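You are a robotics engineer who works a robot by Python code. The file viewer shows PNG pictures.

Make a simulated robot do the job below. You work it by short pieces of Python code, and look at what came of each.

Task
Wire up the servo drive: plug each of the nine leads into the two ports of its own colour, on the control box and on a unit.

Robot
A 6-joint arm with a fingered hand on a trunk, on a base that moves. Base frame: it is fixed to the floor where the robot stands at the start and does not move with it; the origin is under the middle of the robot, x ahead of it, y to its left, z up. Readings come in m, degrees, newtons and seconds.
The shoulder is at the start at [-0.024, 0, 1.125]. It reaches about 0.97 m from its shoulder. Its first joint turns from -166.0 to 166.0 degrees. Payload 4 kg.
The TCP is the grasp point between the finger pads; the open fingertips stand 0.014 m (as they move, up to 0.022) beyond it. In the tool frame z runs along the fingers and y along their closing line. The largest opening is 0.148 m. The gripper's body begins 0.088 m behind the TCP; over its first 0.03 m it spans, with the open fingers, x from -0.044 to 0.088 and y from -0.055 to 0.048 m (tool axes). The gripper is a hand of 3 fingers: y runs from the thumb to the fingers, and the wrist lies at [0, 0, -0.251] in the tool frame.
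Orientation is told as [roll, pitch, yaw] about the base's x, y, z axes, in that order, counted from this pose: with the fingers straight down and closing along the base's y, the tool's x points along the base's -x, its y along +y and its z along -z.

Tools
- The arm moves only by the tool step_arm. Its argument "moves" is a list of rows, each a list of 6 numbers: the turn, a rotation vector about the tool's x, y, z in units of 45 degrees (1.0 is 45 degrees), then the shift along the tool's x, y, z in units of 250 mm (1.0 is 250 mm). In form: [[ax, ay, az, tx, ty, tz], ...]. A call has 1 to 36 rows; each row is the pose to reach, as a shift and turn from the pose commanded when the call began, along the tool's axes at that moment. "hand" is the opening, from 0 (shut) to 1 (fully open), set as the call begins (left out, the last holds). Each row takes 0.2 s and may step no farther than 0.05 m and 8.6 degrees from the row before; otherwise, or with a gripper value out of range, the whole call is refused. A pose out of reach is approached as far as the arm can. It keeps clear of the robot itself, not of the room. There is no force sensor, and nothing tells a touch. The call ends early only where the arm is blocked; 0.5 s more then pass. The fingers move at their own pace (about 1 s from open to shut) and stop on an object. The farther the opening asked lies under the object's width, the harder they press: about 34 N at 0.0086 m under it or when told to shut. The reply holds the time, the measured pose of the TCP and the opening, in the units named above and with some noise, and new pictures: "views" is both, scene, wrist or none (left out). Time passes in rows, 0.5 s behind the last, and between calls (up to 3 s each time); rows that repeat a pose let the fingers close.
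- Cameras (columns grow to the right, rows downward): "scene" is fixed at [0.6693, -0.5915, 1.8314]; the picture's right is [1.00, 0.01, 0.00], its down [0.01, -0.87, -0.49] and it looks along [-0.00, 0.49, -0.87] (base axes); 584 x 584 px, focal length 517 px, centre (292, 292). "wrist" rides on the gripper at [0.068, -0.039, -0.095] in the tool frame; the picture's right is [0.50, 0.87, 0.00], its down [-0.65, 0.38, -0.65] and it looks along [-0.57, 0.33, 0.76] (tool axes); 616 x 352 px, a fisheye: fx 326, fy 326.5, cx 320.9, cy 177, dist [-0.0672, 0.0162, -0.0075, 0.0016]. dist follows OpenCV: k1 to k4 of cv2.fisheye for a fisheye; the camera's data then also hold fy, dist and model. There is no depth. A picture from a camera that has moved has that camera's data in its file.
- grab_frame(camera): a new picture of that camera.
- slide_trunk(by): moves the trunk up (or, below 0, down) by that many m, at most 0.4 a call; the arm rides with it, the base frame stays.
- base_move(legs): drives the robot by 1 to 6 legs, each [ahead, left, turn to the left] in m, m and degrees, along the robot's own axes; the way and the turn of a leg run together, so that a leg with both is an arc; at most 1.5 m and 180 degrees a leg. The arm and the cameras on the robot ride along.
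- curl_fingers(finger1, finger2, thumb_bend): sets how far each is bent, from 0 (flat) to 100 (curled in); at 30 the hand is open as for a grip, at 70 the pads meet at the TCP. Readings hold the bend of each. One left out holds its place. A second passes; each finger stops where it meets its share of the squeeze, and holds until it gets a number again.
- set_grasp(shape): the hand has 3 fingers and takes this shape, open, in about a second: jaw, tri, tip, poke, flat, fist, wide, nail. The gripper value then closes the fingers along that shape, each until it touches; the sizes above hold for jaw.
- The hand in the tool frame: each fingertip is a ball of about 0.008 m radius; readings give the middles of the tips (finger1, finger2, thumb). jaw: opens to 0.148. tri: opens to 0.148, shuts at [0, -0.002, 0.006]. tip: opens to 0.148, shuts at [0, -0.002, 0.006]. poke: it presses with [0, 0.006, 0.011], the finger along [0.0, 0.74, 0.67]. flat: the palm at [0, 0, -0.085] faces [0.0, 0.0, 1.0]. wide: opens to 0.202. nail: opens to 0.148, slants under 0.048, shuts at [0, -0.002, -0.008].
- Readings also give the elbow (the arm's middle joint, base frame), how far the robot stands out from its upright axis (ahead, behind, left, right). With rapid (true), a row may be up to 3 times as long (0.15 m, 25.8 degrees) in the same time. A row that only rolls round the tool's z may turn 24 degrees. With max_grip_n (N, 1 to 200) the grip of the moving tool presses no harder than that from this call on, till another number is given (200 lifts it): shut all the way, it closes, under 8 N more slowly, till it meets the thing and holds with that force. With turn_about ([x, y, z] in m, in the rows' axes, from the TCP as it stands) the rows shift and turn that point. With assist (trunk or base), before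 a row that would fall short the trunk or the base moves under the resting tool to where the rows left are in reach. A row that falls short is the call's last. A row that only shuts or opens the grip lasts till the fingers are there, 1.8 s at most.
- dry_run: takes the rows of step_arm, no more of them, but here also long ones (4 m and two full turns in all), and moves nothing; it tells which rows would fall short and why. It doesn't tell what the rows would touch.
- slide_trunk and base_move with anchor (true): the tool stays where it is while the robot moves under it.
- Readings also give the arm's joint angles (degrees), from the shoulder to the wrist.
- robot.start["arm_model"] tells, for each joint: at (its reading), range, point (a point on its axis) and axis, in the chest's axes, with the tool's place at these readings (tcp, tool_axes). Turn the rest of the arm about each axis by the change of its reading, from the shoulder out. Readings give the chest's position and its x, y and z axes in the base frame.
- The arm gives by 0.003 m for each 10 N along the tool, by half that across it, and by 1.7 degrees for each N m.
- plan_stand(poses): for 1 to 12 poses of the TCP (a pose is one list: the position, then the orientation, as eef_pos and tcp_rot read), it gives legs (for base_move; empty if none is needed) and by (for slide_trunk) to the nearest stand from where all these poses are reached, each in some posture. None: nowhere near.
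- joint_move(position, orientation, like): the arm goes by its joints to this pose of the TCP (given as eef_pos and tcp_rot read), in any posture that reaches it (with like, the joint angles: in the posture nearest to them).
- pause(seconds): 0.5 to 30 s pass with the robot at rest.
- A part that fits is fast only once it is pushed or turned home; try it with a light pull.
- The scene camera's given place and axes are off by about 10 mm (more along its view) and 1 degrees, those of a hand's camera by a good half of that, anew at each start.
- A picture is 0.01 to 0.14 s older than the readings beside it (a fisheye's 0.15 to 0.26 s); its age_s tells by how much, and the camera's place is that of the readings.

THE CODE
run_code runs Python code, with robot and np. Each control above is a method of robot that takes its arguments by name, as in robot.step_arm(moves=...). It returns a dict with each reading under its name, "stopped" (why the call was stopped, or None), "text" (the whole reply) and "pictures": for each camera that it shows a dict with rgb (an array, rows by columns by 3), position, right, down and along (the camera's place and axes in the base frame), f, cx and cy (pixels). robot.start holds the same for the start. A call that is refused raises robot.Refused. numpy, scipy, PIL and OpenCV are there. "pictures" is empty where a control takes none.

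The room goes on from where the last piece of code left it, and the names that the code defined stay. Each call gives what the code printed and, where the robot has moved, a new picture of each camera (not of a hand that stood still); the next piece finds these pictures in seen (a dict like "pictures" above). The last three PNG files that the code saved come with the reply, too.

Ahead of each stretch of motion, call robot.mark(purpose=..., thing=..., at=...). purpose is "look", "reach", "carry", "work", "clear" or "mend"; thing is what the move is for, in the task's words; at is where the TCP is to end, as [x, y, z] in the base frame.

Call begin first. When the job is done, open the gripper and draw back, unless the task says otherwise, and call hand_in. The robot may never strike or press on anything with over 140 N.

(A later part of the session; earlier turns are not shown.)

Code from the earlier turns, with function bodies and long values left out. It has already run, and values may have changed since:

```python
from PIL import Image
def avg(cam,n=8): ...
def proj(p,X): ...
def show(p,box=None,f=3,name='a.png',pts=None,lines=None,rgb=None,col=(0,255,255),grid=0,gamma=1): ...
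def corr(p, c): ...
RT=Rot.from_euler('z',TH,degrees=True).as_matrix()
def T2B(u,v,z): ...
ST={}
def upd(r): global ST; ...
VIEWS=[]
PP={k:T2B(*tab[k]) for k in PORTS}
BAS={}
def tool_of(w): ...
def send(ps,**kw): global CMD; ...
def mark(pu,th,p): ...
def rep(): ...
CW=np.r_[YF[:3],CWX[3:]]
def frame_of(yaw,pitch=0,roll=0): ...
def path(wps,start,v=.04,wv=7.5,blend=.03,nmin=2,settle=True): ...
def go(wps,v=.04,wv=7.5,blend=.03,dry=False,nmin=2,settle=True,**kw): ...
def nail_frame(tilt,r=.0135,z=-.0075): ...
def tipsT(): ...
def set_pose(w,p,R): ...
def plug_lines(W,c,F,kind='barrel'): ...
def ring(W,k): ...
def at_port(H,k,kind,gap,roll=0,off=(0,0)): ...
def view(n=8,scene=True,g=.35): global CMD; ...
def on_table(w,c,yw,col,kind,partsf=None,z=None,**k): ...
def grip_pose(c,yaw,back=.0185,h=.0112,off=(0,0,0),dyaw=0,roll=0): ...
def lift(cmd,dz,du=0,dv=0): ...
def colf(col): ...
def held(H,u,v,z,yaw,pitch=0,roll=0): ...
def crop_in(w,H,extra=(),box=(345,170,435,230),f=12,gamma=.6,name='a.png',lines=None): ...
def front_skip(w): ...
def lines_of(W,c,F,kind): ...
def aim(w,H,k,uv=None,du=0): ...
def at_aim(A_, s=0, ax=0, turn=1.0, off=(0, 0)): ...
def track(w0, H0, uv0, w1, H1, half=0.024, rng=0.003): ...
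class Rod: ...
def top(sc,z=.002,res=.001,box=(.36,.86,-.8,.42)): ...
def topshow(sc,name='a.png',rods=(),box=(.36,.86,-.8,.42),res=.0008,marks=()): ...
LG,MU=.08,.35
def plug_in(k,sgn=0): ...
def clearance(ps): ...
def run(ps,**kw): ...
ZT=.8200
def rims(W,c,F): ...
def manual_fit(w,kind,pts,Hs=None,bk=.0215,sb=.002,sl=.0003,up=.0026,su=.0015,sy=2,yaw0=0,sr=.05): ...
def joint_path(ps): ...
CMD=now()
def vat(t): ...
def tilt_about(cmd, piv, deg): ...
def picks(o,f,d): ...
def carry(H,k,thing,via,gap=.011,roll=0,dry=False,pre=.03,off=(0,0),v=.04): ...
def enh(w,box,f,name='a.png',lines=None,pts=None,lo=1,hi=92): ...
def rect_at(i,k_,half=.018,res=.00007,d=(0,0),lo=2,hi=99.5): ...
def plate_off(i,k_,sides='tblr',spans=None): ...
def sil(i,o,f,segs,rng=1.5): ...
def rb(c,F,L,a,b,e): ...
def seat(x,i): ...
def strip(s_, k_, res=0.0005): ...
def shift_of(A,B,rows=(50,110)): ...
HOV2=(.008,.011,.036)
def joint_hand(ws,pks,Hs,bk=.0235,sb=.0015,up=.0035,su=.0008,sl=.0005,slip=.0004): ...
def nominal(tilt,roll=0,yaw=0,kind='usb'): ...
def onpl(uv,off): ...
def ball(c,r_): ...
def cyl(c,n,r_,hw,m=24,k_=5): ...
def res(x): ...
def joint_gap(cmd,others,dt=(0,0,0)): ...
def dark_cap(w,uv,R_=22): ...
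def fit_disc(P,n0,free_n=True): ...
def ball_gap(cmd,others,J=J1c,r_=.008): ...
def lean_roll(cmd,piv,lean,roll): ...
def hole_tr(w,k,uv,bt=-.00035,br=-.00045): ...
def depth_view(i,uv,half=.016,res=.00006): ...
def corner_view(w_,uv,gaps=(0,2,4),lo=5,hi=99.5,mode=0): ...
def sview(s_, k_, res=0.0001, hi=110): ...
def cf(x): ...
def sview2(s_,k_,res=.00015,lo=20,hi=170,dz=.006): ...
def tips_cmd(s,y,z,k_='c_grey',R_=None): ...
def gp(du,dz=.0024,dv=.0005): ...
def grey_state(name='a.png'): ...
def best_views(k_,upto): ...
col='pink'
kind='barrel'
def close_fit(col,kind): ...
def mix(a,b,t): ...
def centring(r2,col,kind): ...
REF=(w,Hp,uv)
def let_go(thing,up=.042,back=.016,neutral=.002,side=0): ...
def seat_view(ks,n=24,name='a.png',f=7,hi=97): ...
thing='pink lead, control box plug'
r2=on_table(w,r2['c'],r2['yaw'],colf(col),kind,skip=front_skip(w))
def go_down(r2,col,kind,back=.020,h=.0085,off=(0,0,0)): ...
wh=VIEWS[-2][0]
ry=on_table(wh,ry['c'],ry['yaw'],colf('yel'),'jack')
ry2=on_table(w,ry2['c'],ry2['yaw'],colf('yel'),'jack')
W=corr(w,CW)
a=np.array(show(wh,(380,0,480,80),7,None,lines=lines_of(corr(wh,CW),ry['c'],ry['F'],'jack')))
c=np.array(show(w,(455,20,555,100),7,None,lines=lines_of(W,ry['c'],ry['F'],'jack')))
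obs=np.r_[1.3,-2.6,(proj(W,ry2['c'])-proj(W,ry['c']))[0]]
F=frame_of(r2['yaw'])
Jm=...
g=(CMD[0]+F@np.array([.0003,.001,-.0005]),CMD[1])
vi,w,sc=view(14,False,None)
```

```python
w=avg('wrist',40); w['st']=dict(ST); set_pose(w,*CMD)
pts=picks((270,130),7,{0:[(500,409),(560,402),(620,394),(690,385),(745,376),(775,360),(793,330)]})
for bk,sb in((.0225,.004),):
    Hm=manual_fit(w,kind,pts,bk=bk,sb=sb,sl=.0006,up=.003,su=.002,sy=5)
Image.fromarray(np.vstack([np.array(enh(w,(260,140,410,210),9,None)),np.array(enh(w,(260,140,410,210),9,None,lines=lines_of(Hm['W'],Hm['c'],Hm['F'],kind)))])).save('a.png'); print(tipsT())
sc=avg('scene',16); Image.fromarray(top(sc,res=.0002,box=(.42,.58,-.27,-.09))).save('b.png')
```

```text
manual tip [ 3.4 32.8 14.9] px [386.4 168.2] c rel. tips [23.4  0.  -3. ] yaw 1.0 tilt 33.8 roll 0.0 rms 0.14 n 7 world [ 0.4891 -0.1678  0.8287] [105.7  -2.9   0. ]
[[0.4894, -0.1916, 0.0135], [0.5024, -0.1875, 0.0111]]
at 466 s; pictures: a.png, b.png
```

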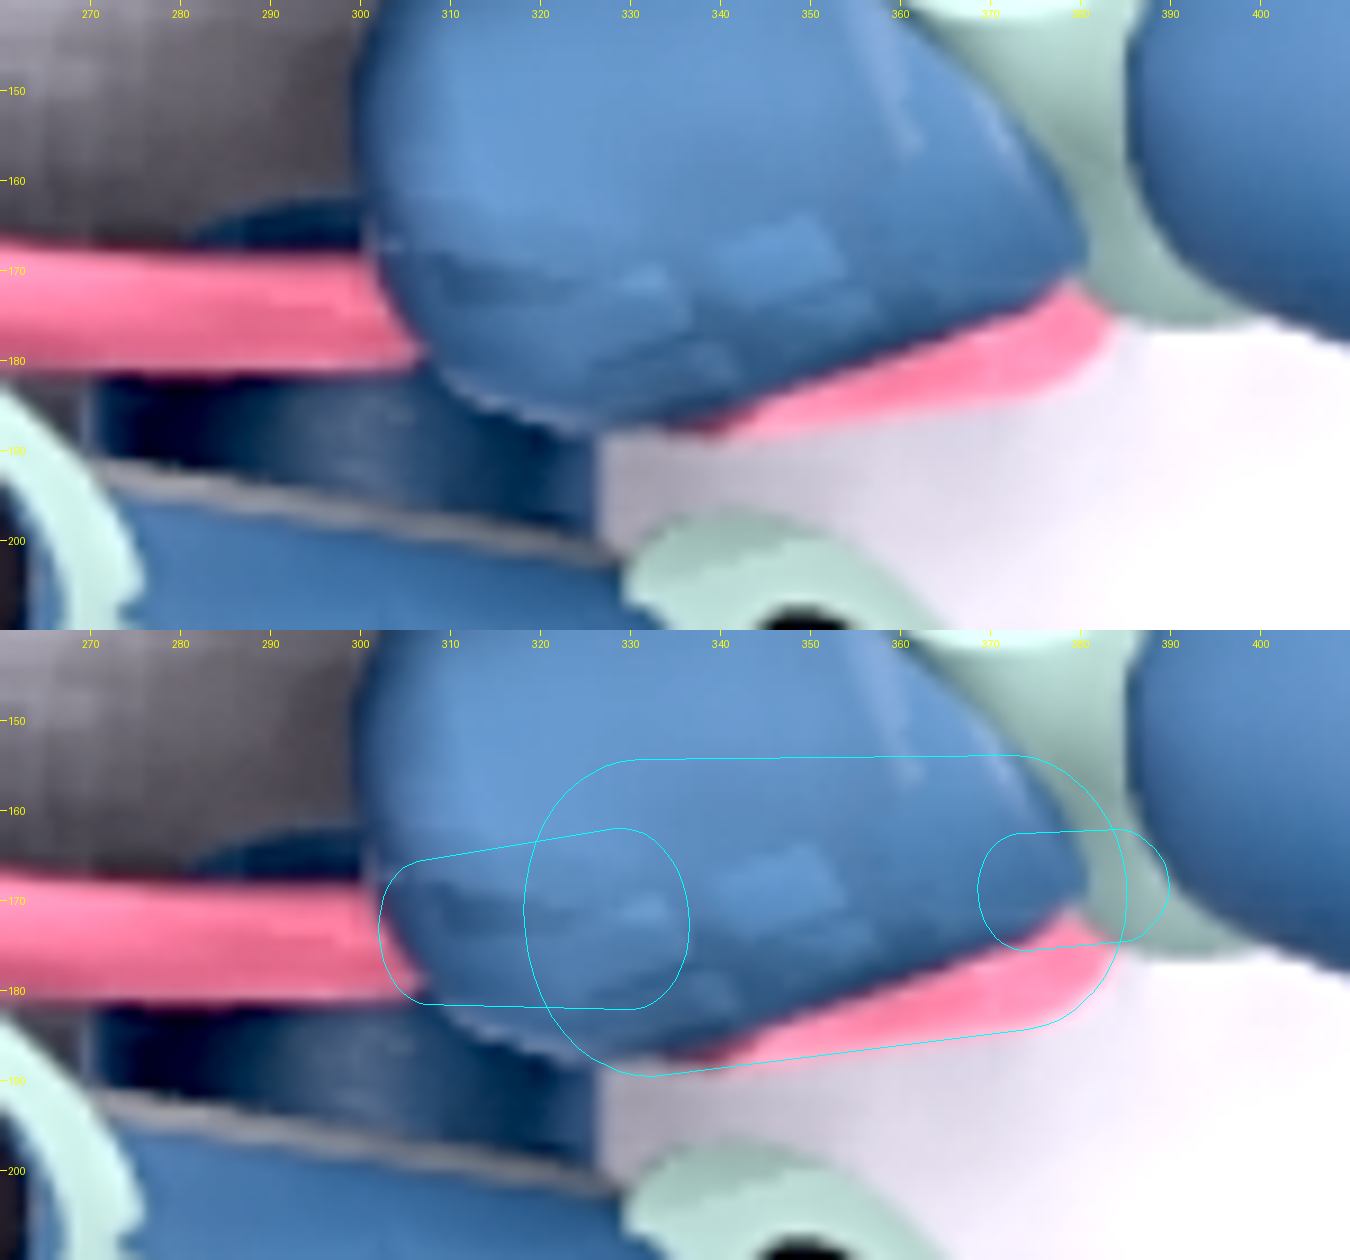

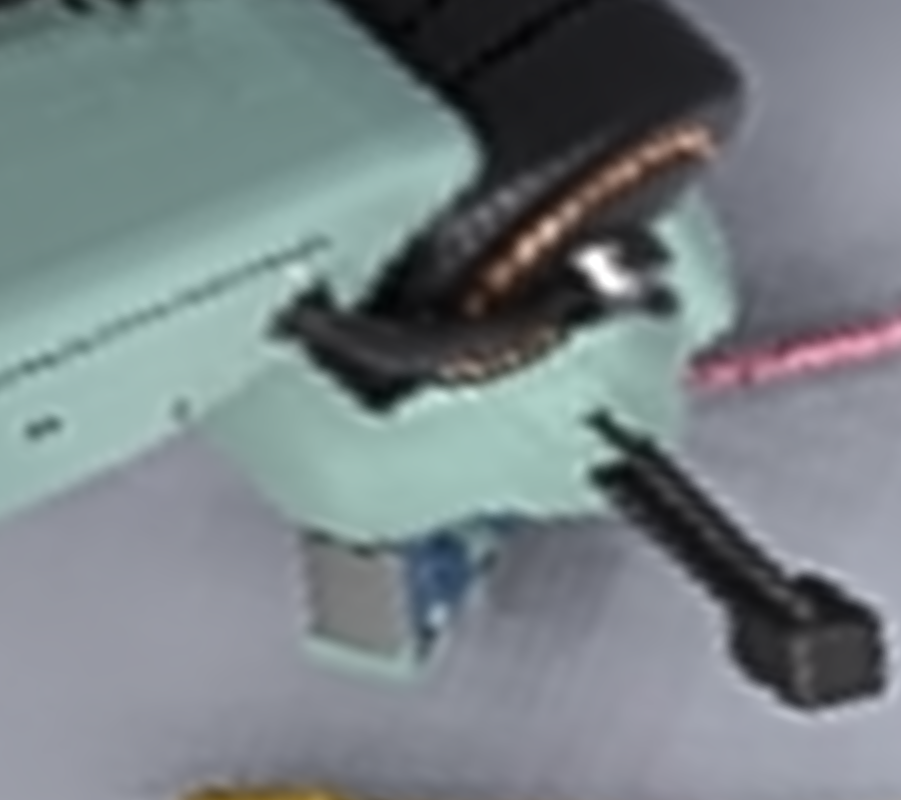

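```python
k='c_pink'; Hg=Hm
P=np.array([(.8411,-.70,.0433),(.80,-.70,.038),(.74,-.675,.008),(.66,-.585,.004),(.60,-.47,.002),(.55,-.35,.002),(.503,-.21,.002),(.486,-.155,.008)])
via=[(.505,-.175,.045,95),(.575,-.205,.085,60),(.67,-.25,.10,20),(.755,-.265,.068,0)]
rd=Rod(P,LG,MU); rd.clamp(0,np.array([.8411,-.70,.0433]),np.array([1.,0,0])); rd.carry(-1,via+plug_in(k)); print(rd.Tmax)
topshow(avg('scene',4),'b.png',rods=[(rd.x,(255,0,255))])
g=held(Hg,*via[0][:2],ZT+via[0][2],via[0][3]); mark('carry',thing,at_port(Hg,k,kind,-.009)[0]); go([lift(CMD,.012),g],v=.025,blend=.01); rep()
vi,w,sc=view(24,False,None); W=corr(w,CW); p,R=tool_of(w)
Image.fromarray(np.vstack([np.array(enh(w,(260,140,410,210),9,None)),np.array(enh(w,(260,140,410,210),9,None,lines=lines_of(W,p+R@Hg['ct'],R@Hg['Ft'],kind)))])).save('a.png')
```

```text
0.09947907080472274
tcp(T) [ 0.5094 -0.1874  0.8598] err mm [0.4 0.8 0.8] deg [ 0.07  0.07 -0.16] q [10.4, 3.1, 0.0, 136.2, 47.8, 50.3, -142.3] bend [76.0, 78.0, 100.0] tips [[0.0094, -0.0031, -0.0142], [-0.0047, -0.0047, -0.0107], [0.0006, 0.0285, -0.0391]]
at 467 s; pictures: scene, wrist, b.png, a.png
```

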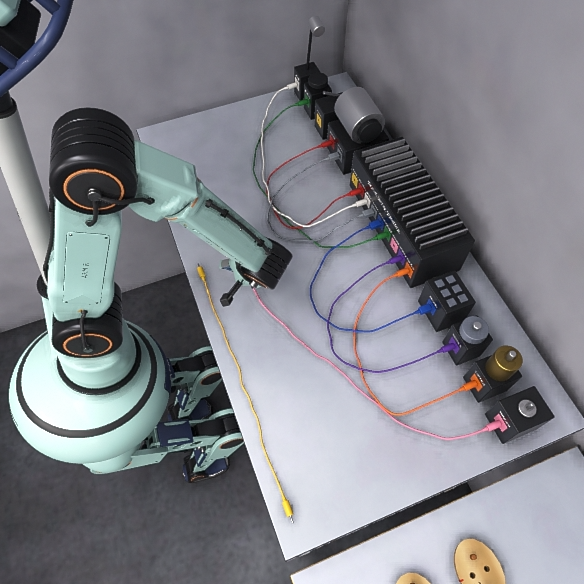

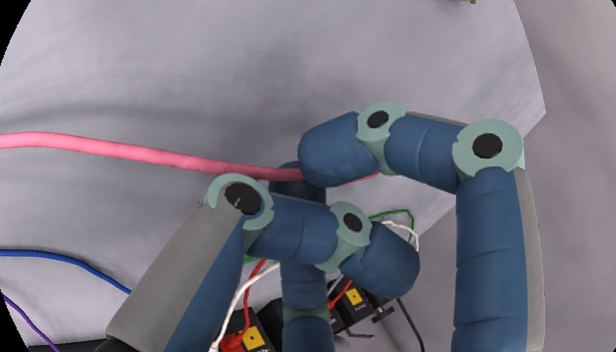

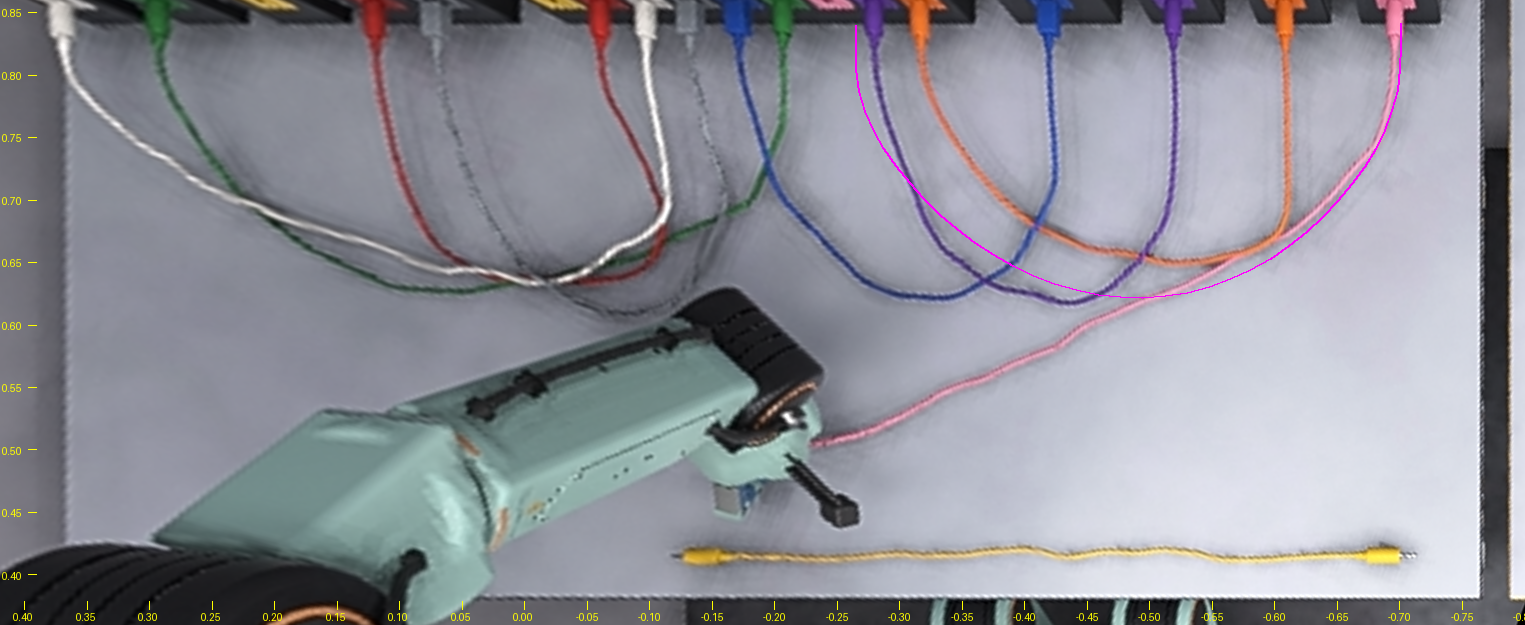

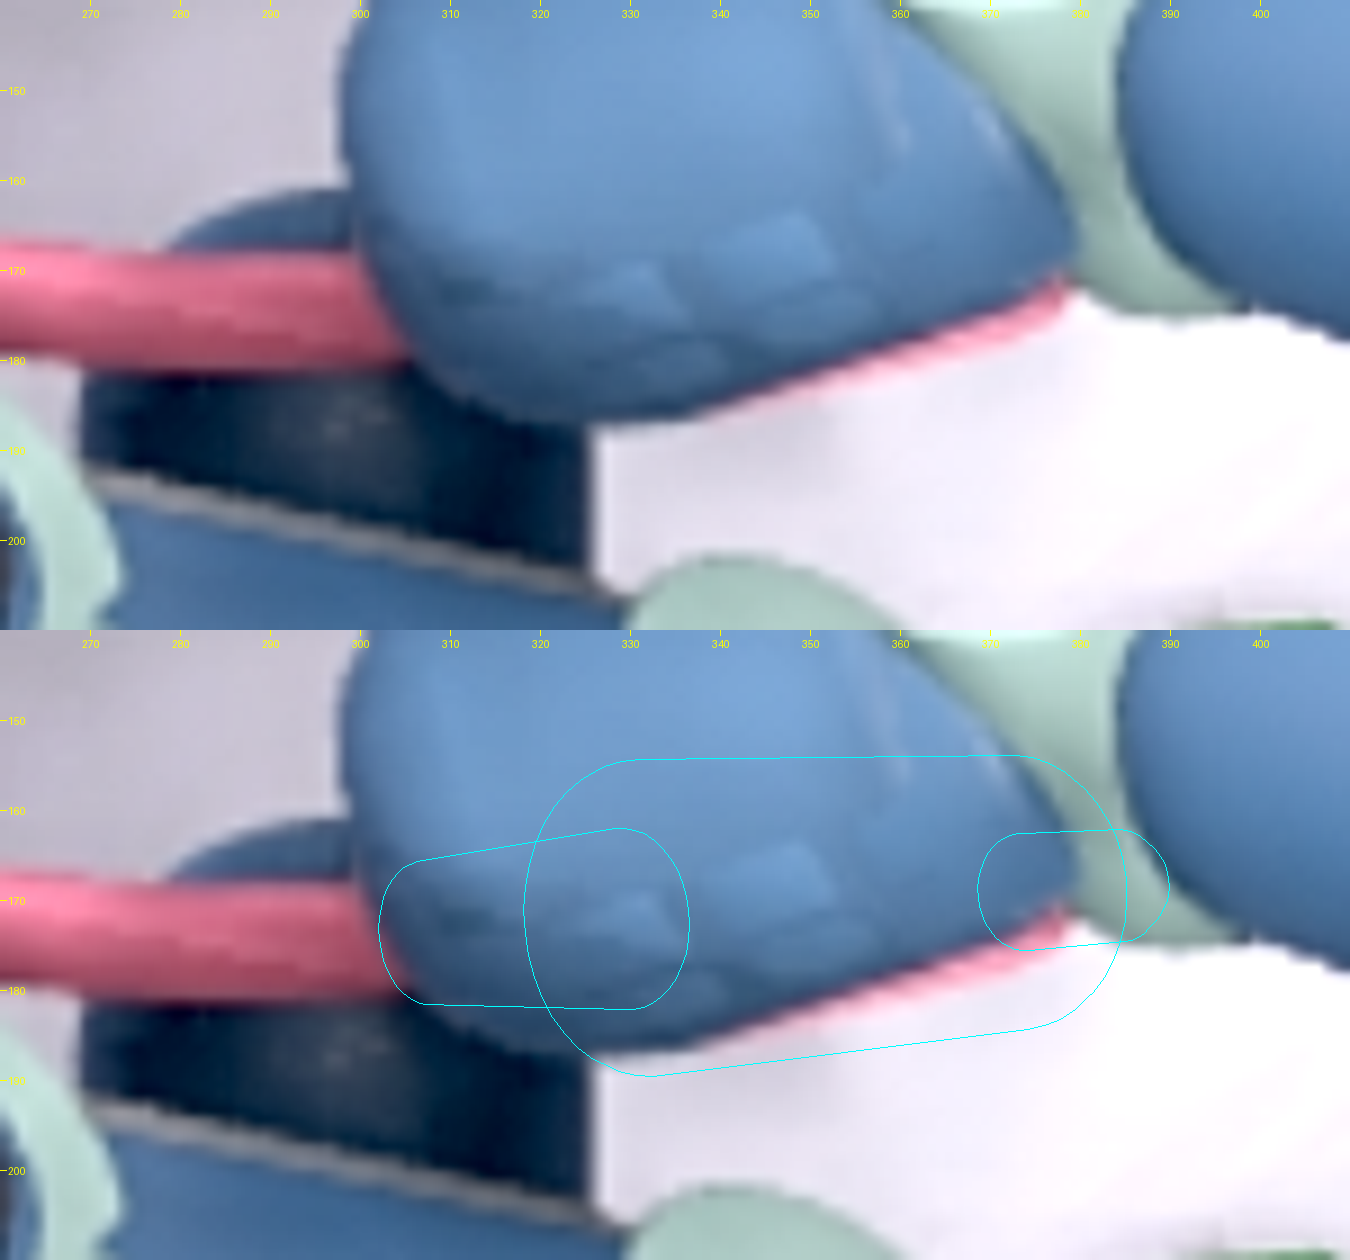

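```python
yl=74.; g=held(Hg,.548,-.195,ZT+.0085,yl); ps=path([lift(g,.014),g],CMD,.02,7,.01); clearance(ps); mark('mend',thing,g[0]); run(ps)
TILT=26; GB=nail_frame(TILT,r=.0115)
pr=dict(c=T2B(.548,-.195,BAS['ZA'])-frame_of(yl)[:,0]*.002,yaw=yl); hv=grip_pose(pr['c'],pr['yaw'],off=HOV2,back=.0195,h=.0089)
n0=CMD; up_=lift(n0,.036); ps=[lift(n0,.0015),lift(n0,.009),lift(n0,.023),mix(up_,hv,.3),mix(up_,hv,.7),mix(up_,hv,.95),hv]
send(ps,hand=.15,max_grip_n=28); upd(robot.curl_fingers(thumb_bend=100)); rep()
def find_plug(w,c,yaw,col,kind):
    best=None
    for d in(0,-.007,-.014,.006):
        try:
            import io,contextlib
            with contextlib.redirect_stdout(io.StringIO()):
                r_=on_table(w,c+frame_of(yaw)[:,0]*d,yaw,colf(col),kind,skip=front_skip(w)); r_=on_table(w,r_['c'],r_['yaw'],colf(col),kind,skip=front_skip(w))
        except Exception: continue
        if best is None or r_['n']/r_['rms']>best['n']/best['rms']: best=r_
    print((best['c']@RT).round(4),round(best['yaw'],1),best['n'],round(best['rms'],2)); q=proj(best['W'],best['c'])[0].astype(int)
    crop_in(w,best,box=(q[0]-75,q[1]-50,q[0]+65,q[1]+50),f=8,lines=plug_lines(best['W'],best['c'],best['F'],kind)+rims(best['W'],best['c'],best['F'])); return best
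vi,w,sc=view(16); r2=find_plug(w,pr['c'],yl,col,kind)
```

```text
clear: box 0.238 table 0.006 wall 0.584 rows 8
tcp(T) [ 0.5339 -0.2062  0.8563] err mm [0.7 0.6 0.6] deg [-0.02  0.08  0.12] q [8.1, -1.0, 0.0, 138.6, 48.4, 37.8, -122.6] bend [69.0, 69.0, 100.0] tips [[0.0169, 0.0094, -0.0084], [-0.0167, 0.0098, -0.0077], [0.0004, 0.0268, -0.0388]]
[ 0.542  -0.2156  0.8261] 71.9 139 0.44
at 472 s; pictures: scene, wrist, a.png
```

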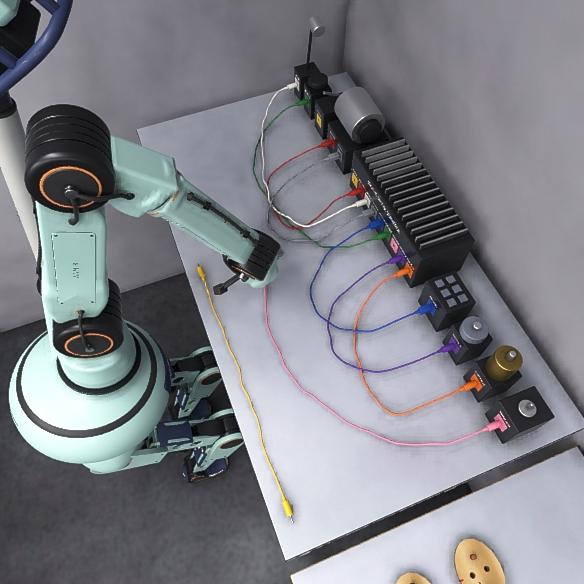

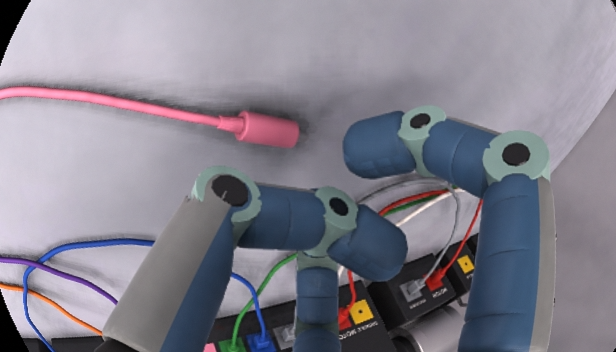

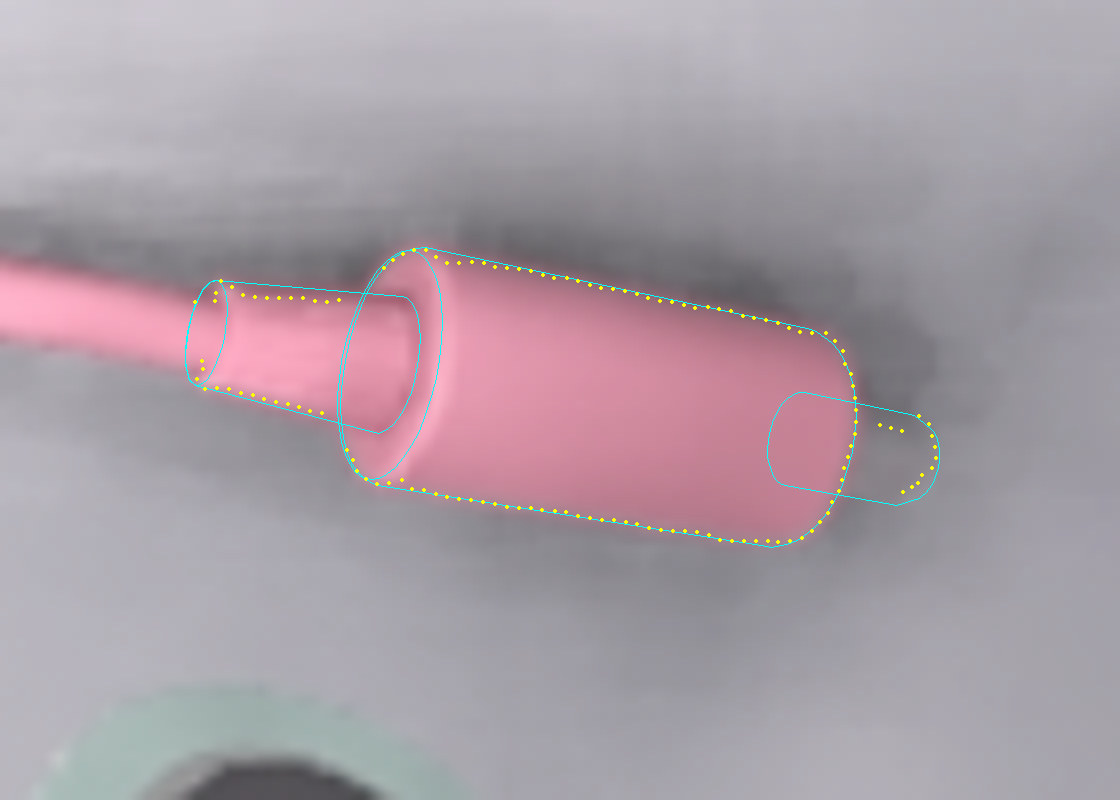

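```python
mark('reach',thing,grip_pose(r2['c'],r2['yaw'],back=.019,h=.0095)[0]); w=go_down(r2,col,kind,back=.019,h=.0095)
```

```text
tcp(T) [ 0.5352 -0.2359  0.8198] err mm [-0.2 -0.3 -0.3] deg [ 0.2   0.05 -0.04] q [13.4, 5.3, 0.0, 139.4, 55.8, 35.5, -134.4] bend [69.0, 69.0, 100.0] tips [[0.0169, 0.0094, -0.0084], [-0.0167, 0.0098, -0.0077], [-0.0003, 0.0287, -0.0401]]
boot rel. contact point [ 0.2 -0.1 -3.7]
at 474 s; pictures: scene, wrist, a.png
```

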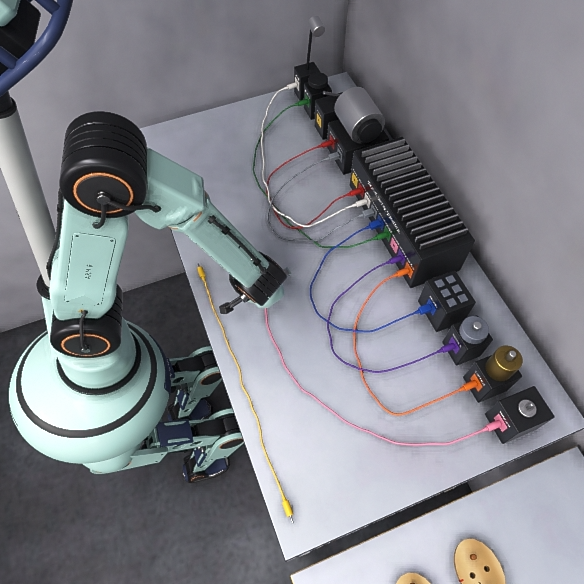

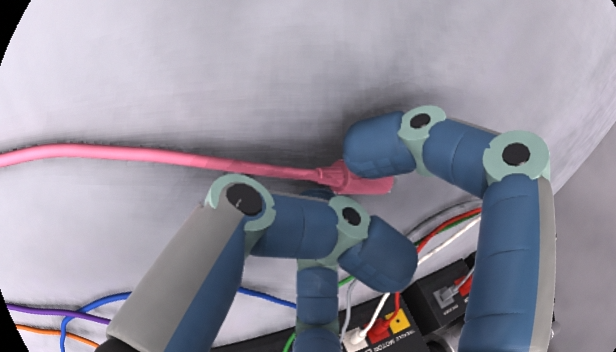

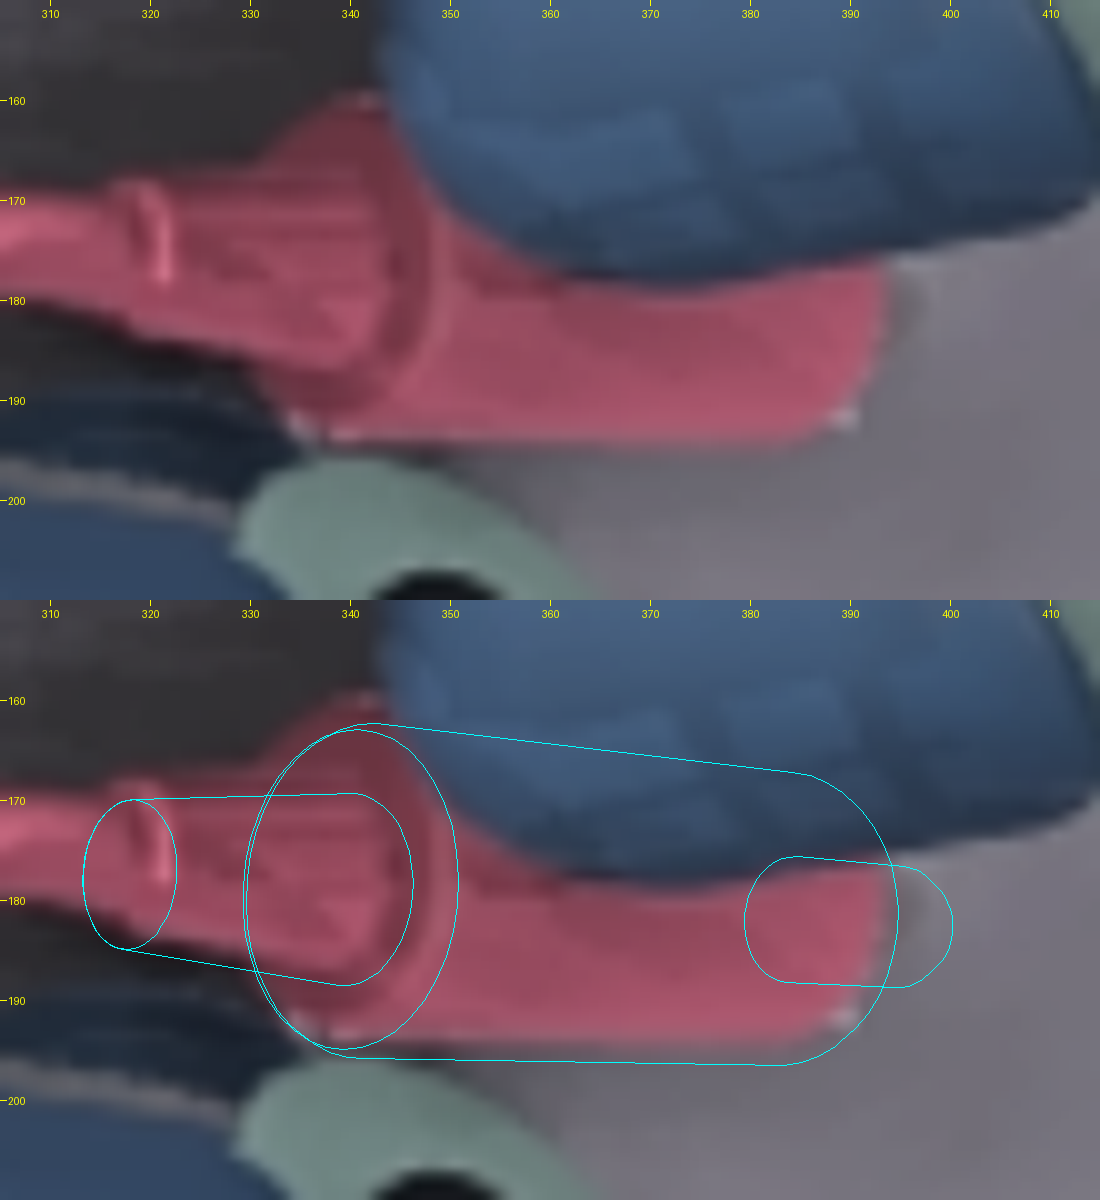

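```python
F=frame_of(r2['yaw']); send([(CMD[0]+F@np.array([0,.0007,-.0002]),CMD[1])]); Hg,wg=close_fit(col,kind)
```

```text
tcp(T) [ 0.5341 -0.2355  0.8192] err mm [-0.7 -0.1 -0.6] deg [0.13 0.06 0.02] q [13.4, 5.3, 0.0, 139.5, 55.9, 35.5, -134.5] bend [76.0, 76.0, 100.0] tips [[0.0089, -0.001, -0.0121], [-0.0065, 0.0008, -0.011], [0.0, 0.0277, -0.0389]]
free tip [ 2.  38.9 12.4] px [395.9 179.3] c rel. tips [23.5  0.1 -3.1] yaw 1.0 tilt 27.7 roll -0.0 rms 0.28 n 29 world [ 0.5382 -0.2177  0.8258] [72.9 -1.5  0.2]
at 475 s; pictures: scene, wrist, a.png
```

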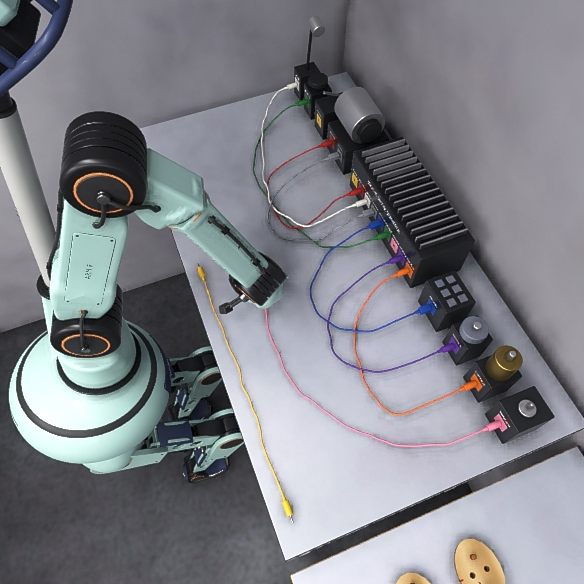

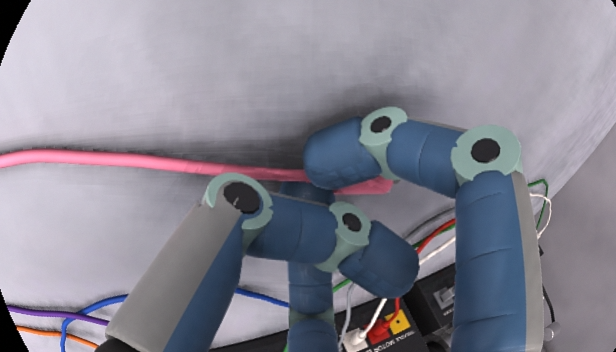

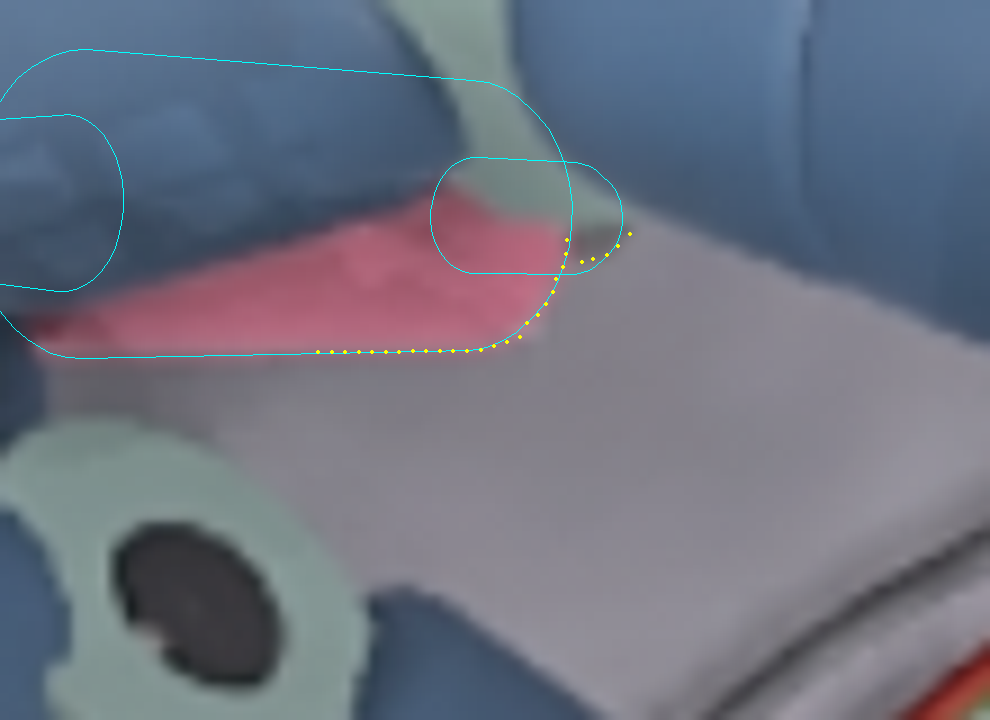

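```python
g=held(Hg,.556,-.222,ZT+.05,66); mark('carry',thing,at_port(Hg,k,kind,-.009)[0]); go([lift(CMD,.014),g],v=.028,blend=.012); rep()
vi,w,sc=view(24,False,None); W=corr(w,CW); p,R=tool_of(w)
Image.fromarray(np.vstack([np.array(enh(w,(280,145,420,210),9,None)),np.array(enh(w,(280,145,420,210),9,None,lines=lines_of(W,p+R@Hg['ct'],R@Hg['Ft'],kind)))])).save('a.png')
```

```text
tcp(T) [ 0.5498 -0.2381  0.8623] err mm [-0.1  0.9 -0.6] deg [-0.16  0.16  0.25] q [14.2, -0.8, 0.0, 137.8, 52.1, 38.8, -122.5] bend [76.0, 76.0, 100.0] tips [[0.0089, -0.001, -0.0121], [-0.0065, 0.0008, -0.011], [-0.0008, 0.0281, -0.0418]]
at 477 s; pictures: scene, wrist, a.png
```

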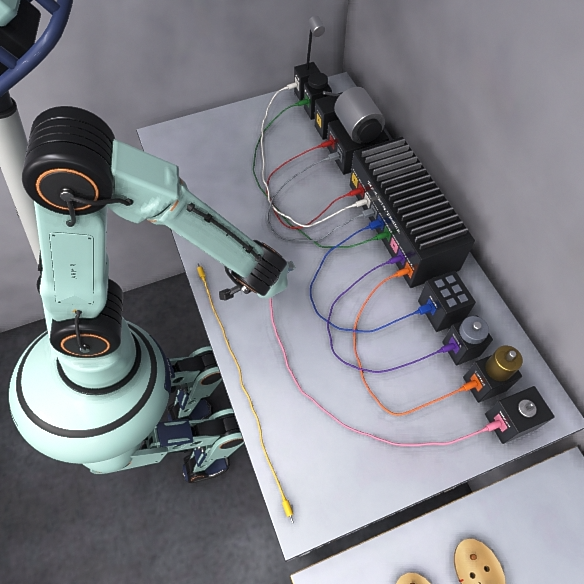

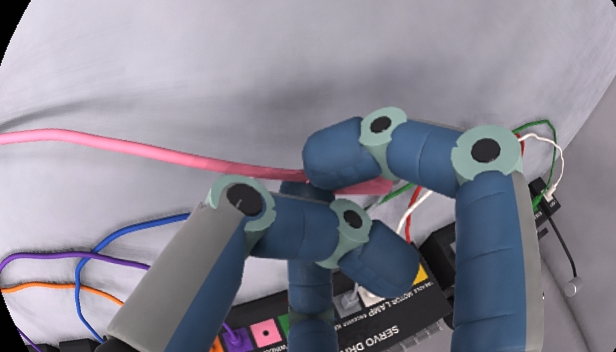

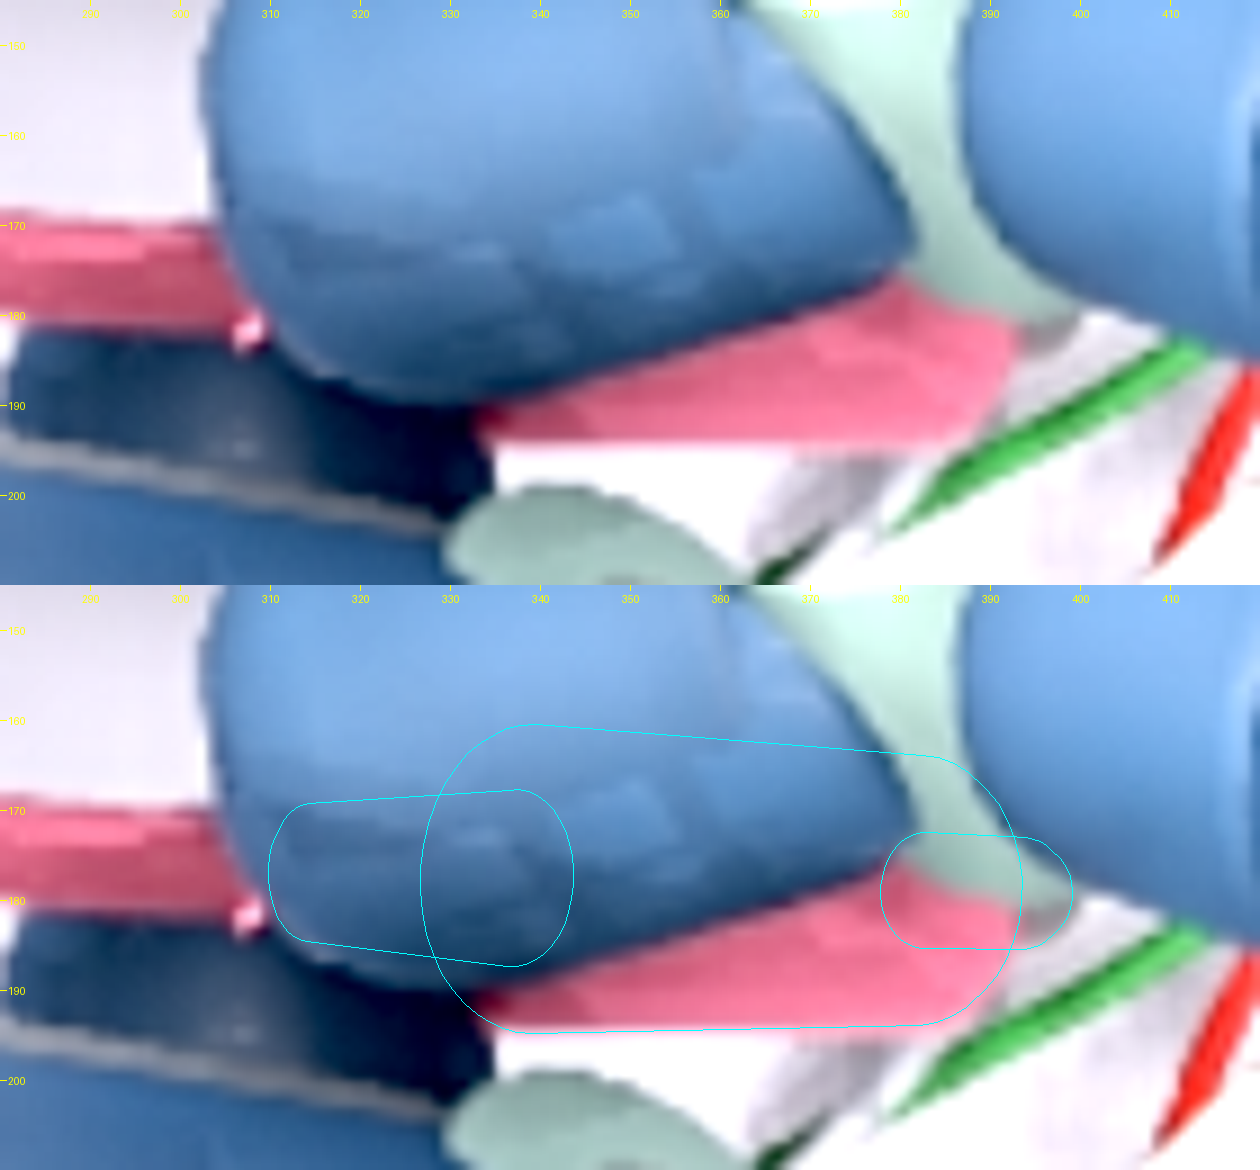

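```python
pts=picks((280,145),9,{0:[(485,437),(520,447),(600,446),(700,445),(850,445),(930,443),(975,425),(1000,390),(1015,350),(1016,325)],1:[(236,338),(245,349),(262,347)],2:[(1035,352),(1060,343),(1078,322)]})
Hm=manual_fit(w,kind,pts,bk=.022,sb=.002,sl=.0006,up=.003,su=.0015,sy=4,yaw0=4)
Image.fromarray(np.array(enh(w,(280,145,420,210),9,None,lines=lines_of(Hm['W'],Hm['c'],Hm['F'],kind),pts=Hm['E'][:,1:]))).save('a.png')
Hg=Hm; via=[(.61,-.24,.095,42),(.69,-.26,.10,13),(.758,-.265,.068,0)]
wps=[held(Hg,q[0],q[1],ZT+q[2],q[3]) for q in via]+[at_port(Hg,k,kind,.032,off=(0,.003)),at_port(Hg,k,kind,.012)]
ps=path(wps,CMD,.04,7.5,.025); mid=np.array(ST['fingertips'][:2]).mean(0)
ex=[tilt_about(at_port(Hg,k,kind,-.003-.0015*i),mid,1.5*i) for i in range(10)]
q=joint_path(ps+ex); print(q[8:].round(0)); print([ball_gap(tilt_about(at_port(Hg,k,kind,-.0092),mid,l),['c_green','c_pur']) for l in (0,6,10,14)])
```

```text
manual tip [ 4.2 37.1  9.5] px [397.1 179. ] c rel. tips [20.6  0.7 -2.9] yaw 3.1 tilt 25.6 roll 0.0 rms 0.54 n 16 world [ 0.5535 -0.2231  0.8703] [68.4  1.8 -0. ]
min |j5| 2 max step [ 2.  6.  6. 48.  3. 48.] range [  -1.   -6.  102.  -94.    2. -120.] [ 14.  21. 138.  52.  38.  97.] err 0.0
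[[  2.   0. 124.  15.  20. -24.   0.]
 [  0.   6. 119.   4.  18.  -6.   0.]
 [ -1.  11. 113.  -6.  18.   9.   0.]
 [ -1.  16. 109.  -7.  18.  10.   0.]
 [ -1.  18. 106.  -6.  19.  10.   0.]
 [ -1.  19. 105.  -6.  19.  10.   0.]
 [ -1.  19. 105.  -6.  19.  10.   0.]
 [ -1.  21. 102.  -6.  21.   9.   0.]
 [ -1.  20. 103.  -6.  19.  10.   0.]
 [ -1.  20. 104.  -7.  16.  11.   0.]
 [ -1.  20. 105.  -9.  14.  12.   0.]
 [ -1.  20. 106. -11.  12.  14.   0.]
 [ -1.  20. 106. -13.   9.  17.   0.]
 [ -1.  20. 107. -18.   7.  21.   0.]
 [ -1.  20. 108. -26.   5.  30.   0.]
 [ -1.  20. 109. -45.   3.  49.   0.]
 [ -1.  20. 110. -94.   2.  97.   0.]]
[{'c_green': 1.1, 'c_pur': -0.9}, {'c_green': 1.9, 'c_pur': -0.0}, {'c_green': 2.4, 'c_pur': 0.6}, {'c_green': 2.9, 'c_pur': 1.1}]
at 477 s; pictures: a.png
```

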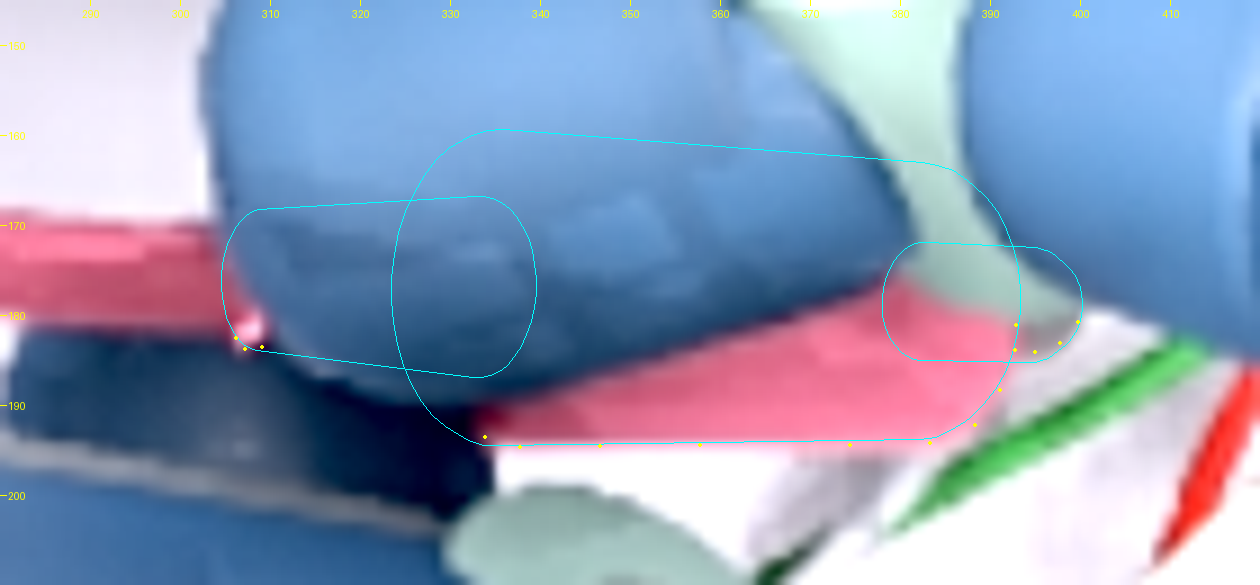

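```python
pts.pop(1); Hg=manual_fit(w,kind,pts,bk=.0225,sb=.0015,sl=.0006,up=.003,su=.0015,sy=3,yaw0=3)
via=[(.61,-.24,.095,42,.3),(.69,-.26,.10,13,.7),(.758,-.265,.068,0,1)]
carry(Hg,k,thing,via,gap=.014,pre=.032,roll=-1.5,off=(0,-.001))
vi,w,sc=view(24,True); W=corr(w,CW); p,R=tool_of(w); print(proj(W,PP[k]))
b=(330,145,450,225); Image.fromarray(np.vstack([np.array(enh(w,b,9,None,hi=97)),np.array(enh(w,b,9,None,hi=97,lines=lines_of(W,p+R@Hg['ct'],R@Hg['Ft'],kind)+[ring(W,k)]))])).save('a.png')
```

```text
manual tip [ 2.5 38.5 11.8] px [396.3 179.2] c rel. tips [22.9  0.1 -3.1] yaw 1.6 tilt 27.2 roll 0.0 rms 0.46 n 13 world [ 0.5554 -0.2215  0.8695] [66.9  0.2  0.1]
clear: box 0.035 table 0.037 wall 0.584 rows 15
tcp(T) [ 0.7876 -0.2662  0.8545] err mm [ 0.1  0.4 -0.7] deg [-0.16  0.    0.14] q [-1.6, 18.2, 0.0, 107.2, -11.2, 16.3, 12.7] bend [76.0, 76.0, 100.0] tips [[0.0089, -0.001, -0.0121], [-0.0073, 0.0012, -0.0111], [-0.0008, 0.0281, -0.0418]]
[[415.24462036 182.01221133]]
at 480 s; pictures: scene, wrist, a.png
```

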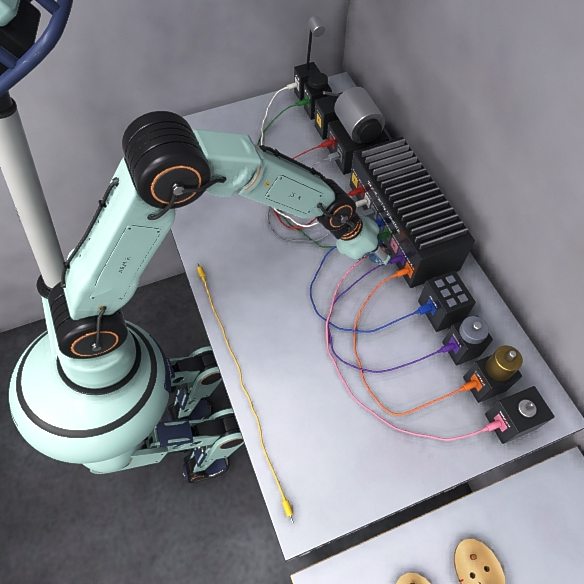

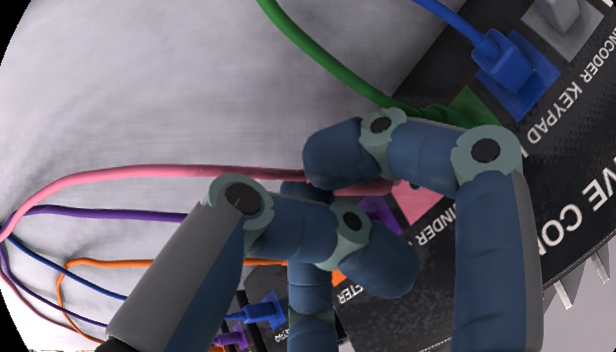

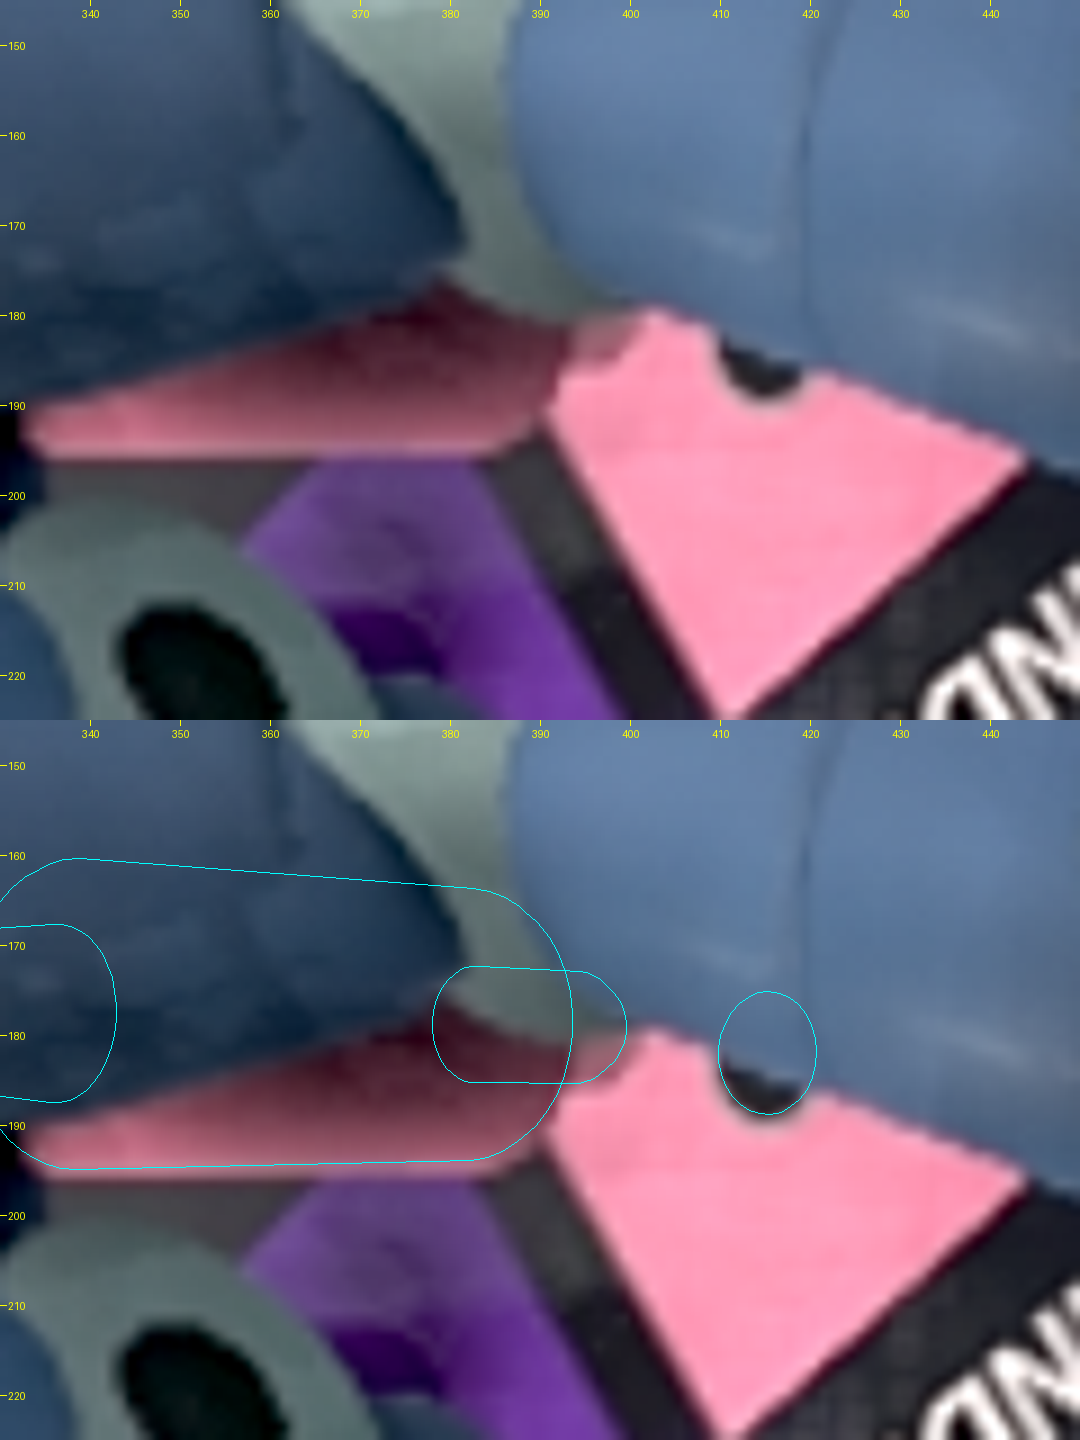

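```python
pts=picks((330,145),9,{0:[(24,428),(45,456),(120,459),(250,459),(400,458),(488,456),(525,435),(548,405),(562,370),(572,335)],2:[(580,372),(610,364),(632,345),(643,322)]})
H=manual_fit(w,kind,pts,bk=.0225,sb=.0015,sl=.0006,up=.003,su=.0015,sy=3,yaw0=3)
A0=aim(w,H,k,np.array([414.9,182.6])); w0=w
go([at_aim(A0,-.0045)],v=.005,wv=3,nmin=4)
def lined(w0,Hp,uv0,k,b=(345,155,435,225),hi=97):
    global REF
    vi,w,sc=view(24,False,None); rep(); uv=track(w0,Hp,uv0,w,Hp); A_=aim(w,Hp,k,uv); REF=(w,Hp,uv); W=corr(w,CW); p,R=tool_of(w)
    a=np.array(enh(w,b,9,None,hi=hi)); c=np.array(enh(w,b,9,None,hi=hi,lines=lines_of(W,p+R@Hp['ct'],R@Hp['Ft'],Hp['kind'])+[ring(W,k)-proj(W,PP[k])+uv])); Image.fromarray(np.hstack([a,c])).save('a.png'); return A_,w
A1,w=lined(w0,H,A0['uv'],k); print(ball_gap(at_aim(A1,0,.005),['c_green','c_pur']),ball_gap(at_aim(A1,0,.0092),['c_green','c_pur']))
```

```text
manual tip [ 2.2 39.5 11.7] px [397.4 180.7] c rel. tips [23.5 -0.5 -3.6] yaw 2.4 tilt 26.1 roll 0.0 rms 0.53 n 14 world [ 0.8058 -0.2655  0.8622] [ 0.9  1.1 -1.6]
hole px [414.9 182.6] score 1.00 map off [-0.  -0.3  0.1] tip-hole [-13.17   0.16  -0.82] ray [ 0.82 -0.44 -0.36]
tcp(T) [ 0.7961 -0.2651  0.8585] err mm [-0.7 -1.1  0.3] deg [-0.23  0.02 -0.  ] q [-2.1, 19.2, 0.0, 104.0, -11.9, 19.8, 14.4] bend [76.0, 76.0, 100.0] tips [[0.0089, -0.001, -0.0121], [-0.0073, 0.0012, -0.0111], [0.0008, 0.0277, -0.0401]]
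track 0.96 [-1.92 -0.36] [397.28 180.79]
hole px [397.3 180.8] score 1.00 map off [-0.  -2.2 -0.3] tip-hole [-4.34  2.83  2.3 ] ray [ 0.77 -0.49 -0.41]
{'c_green': 1.8, 'c_pur': 3.2} {'c_green': 0.2, 'c_pur': 0.9}
at 482 s; pictures: scene, wrist, a.png
```

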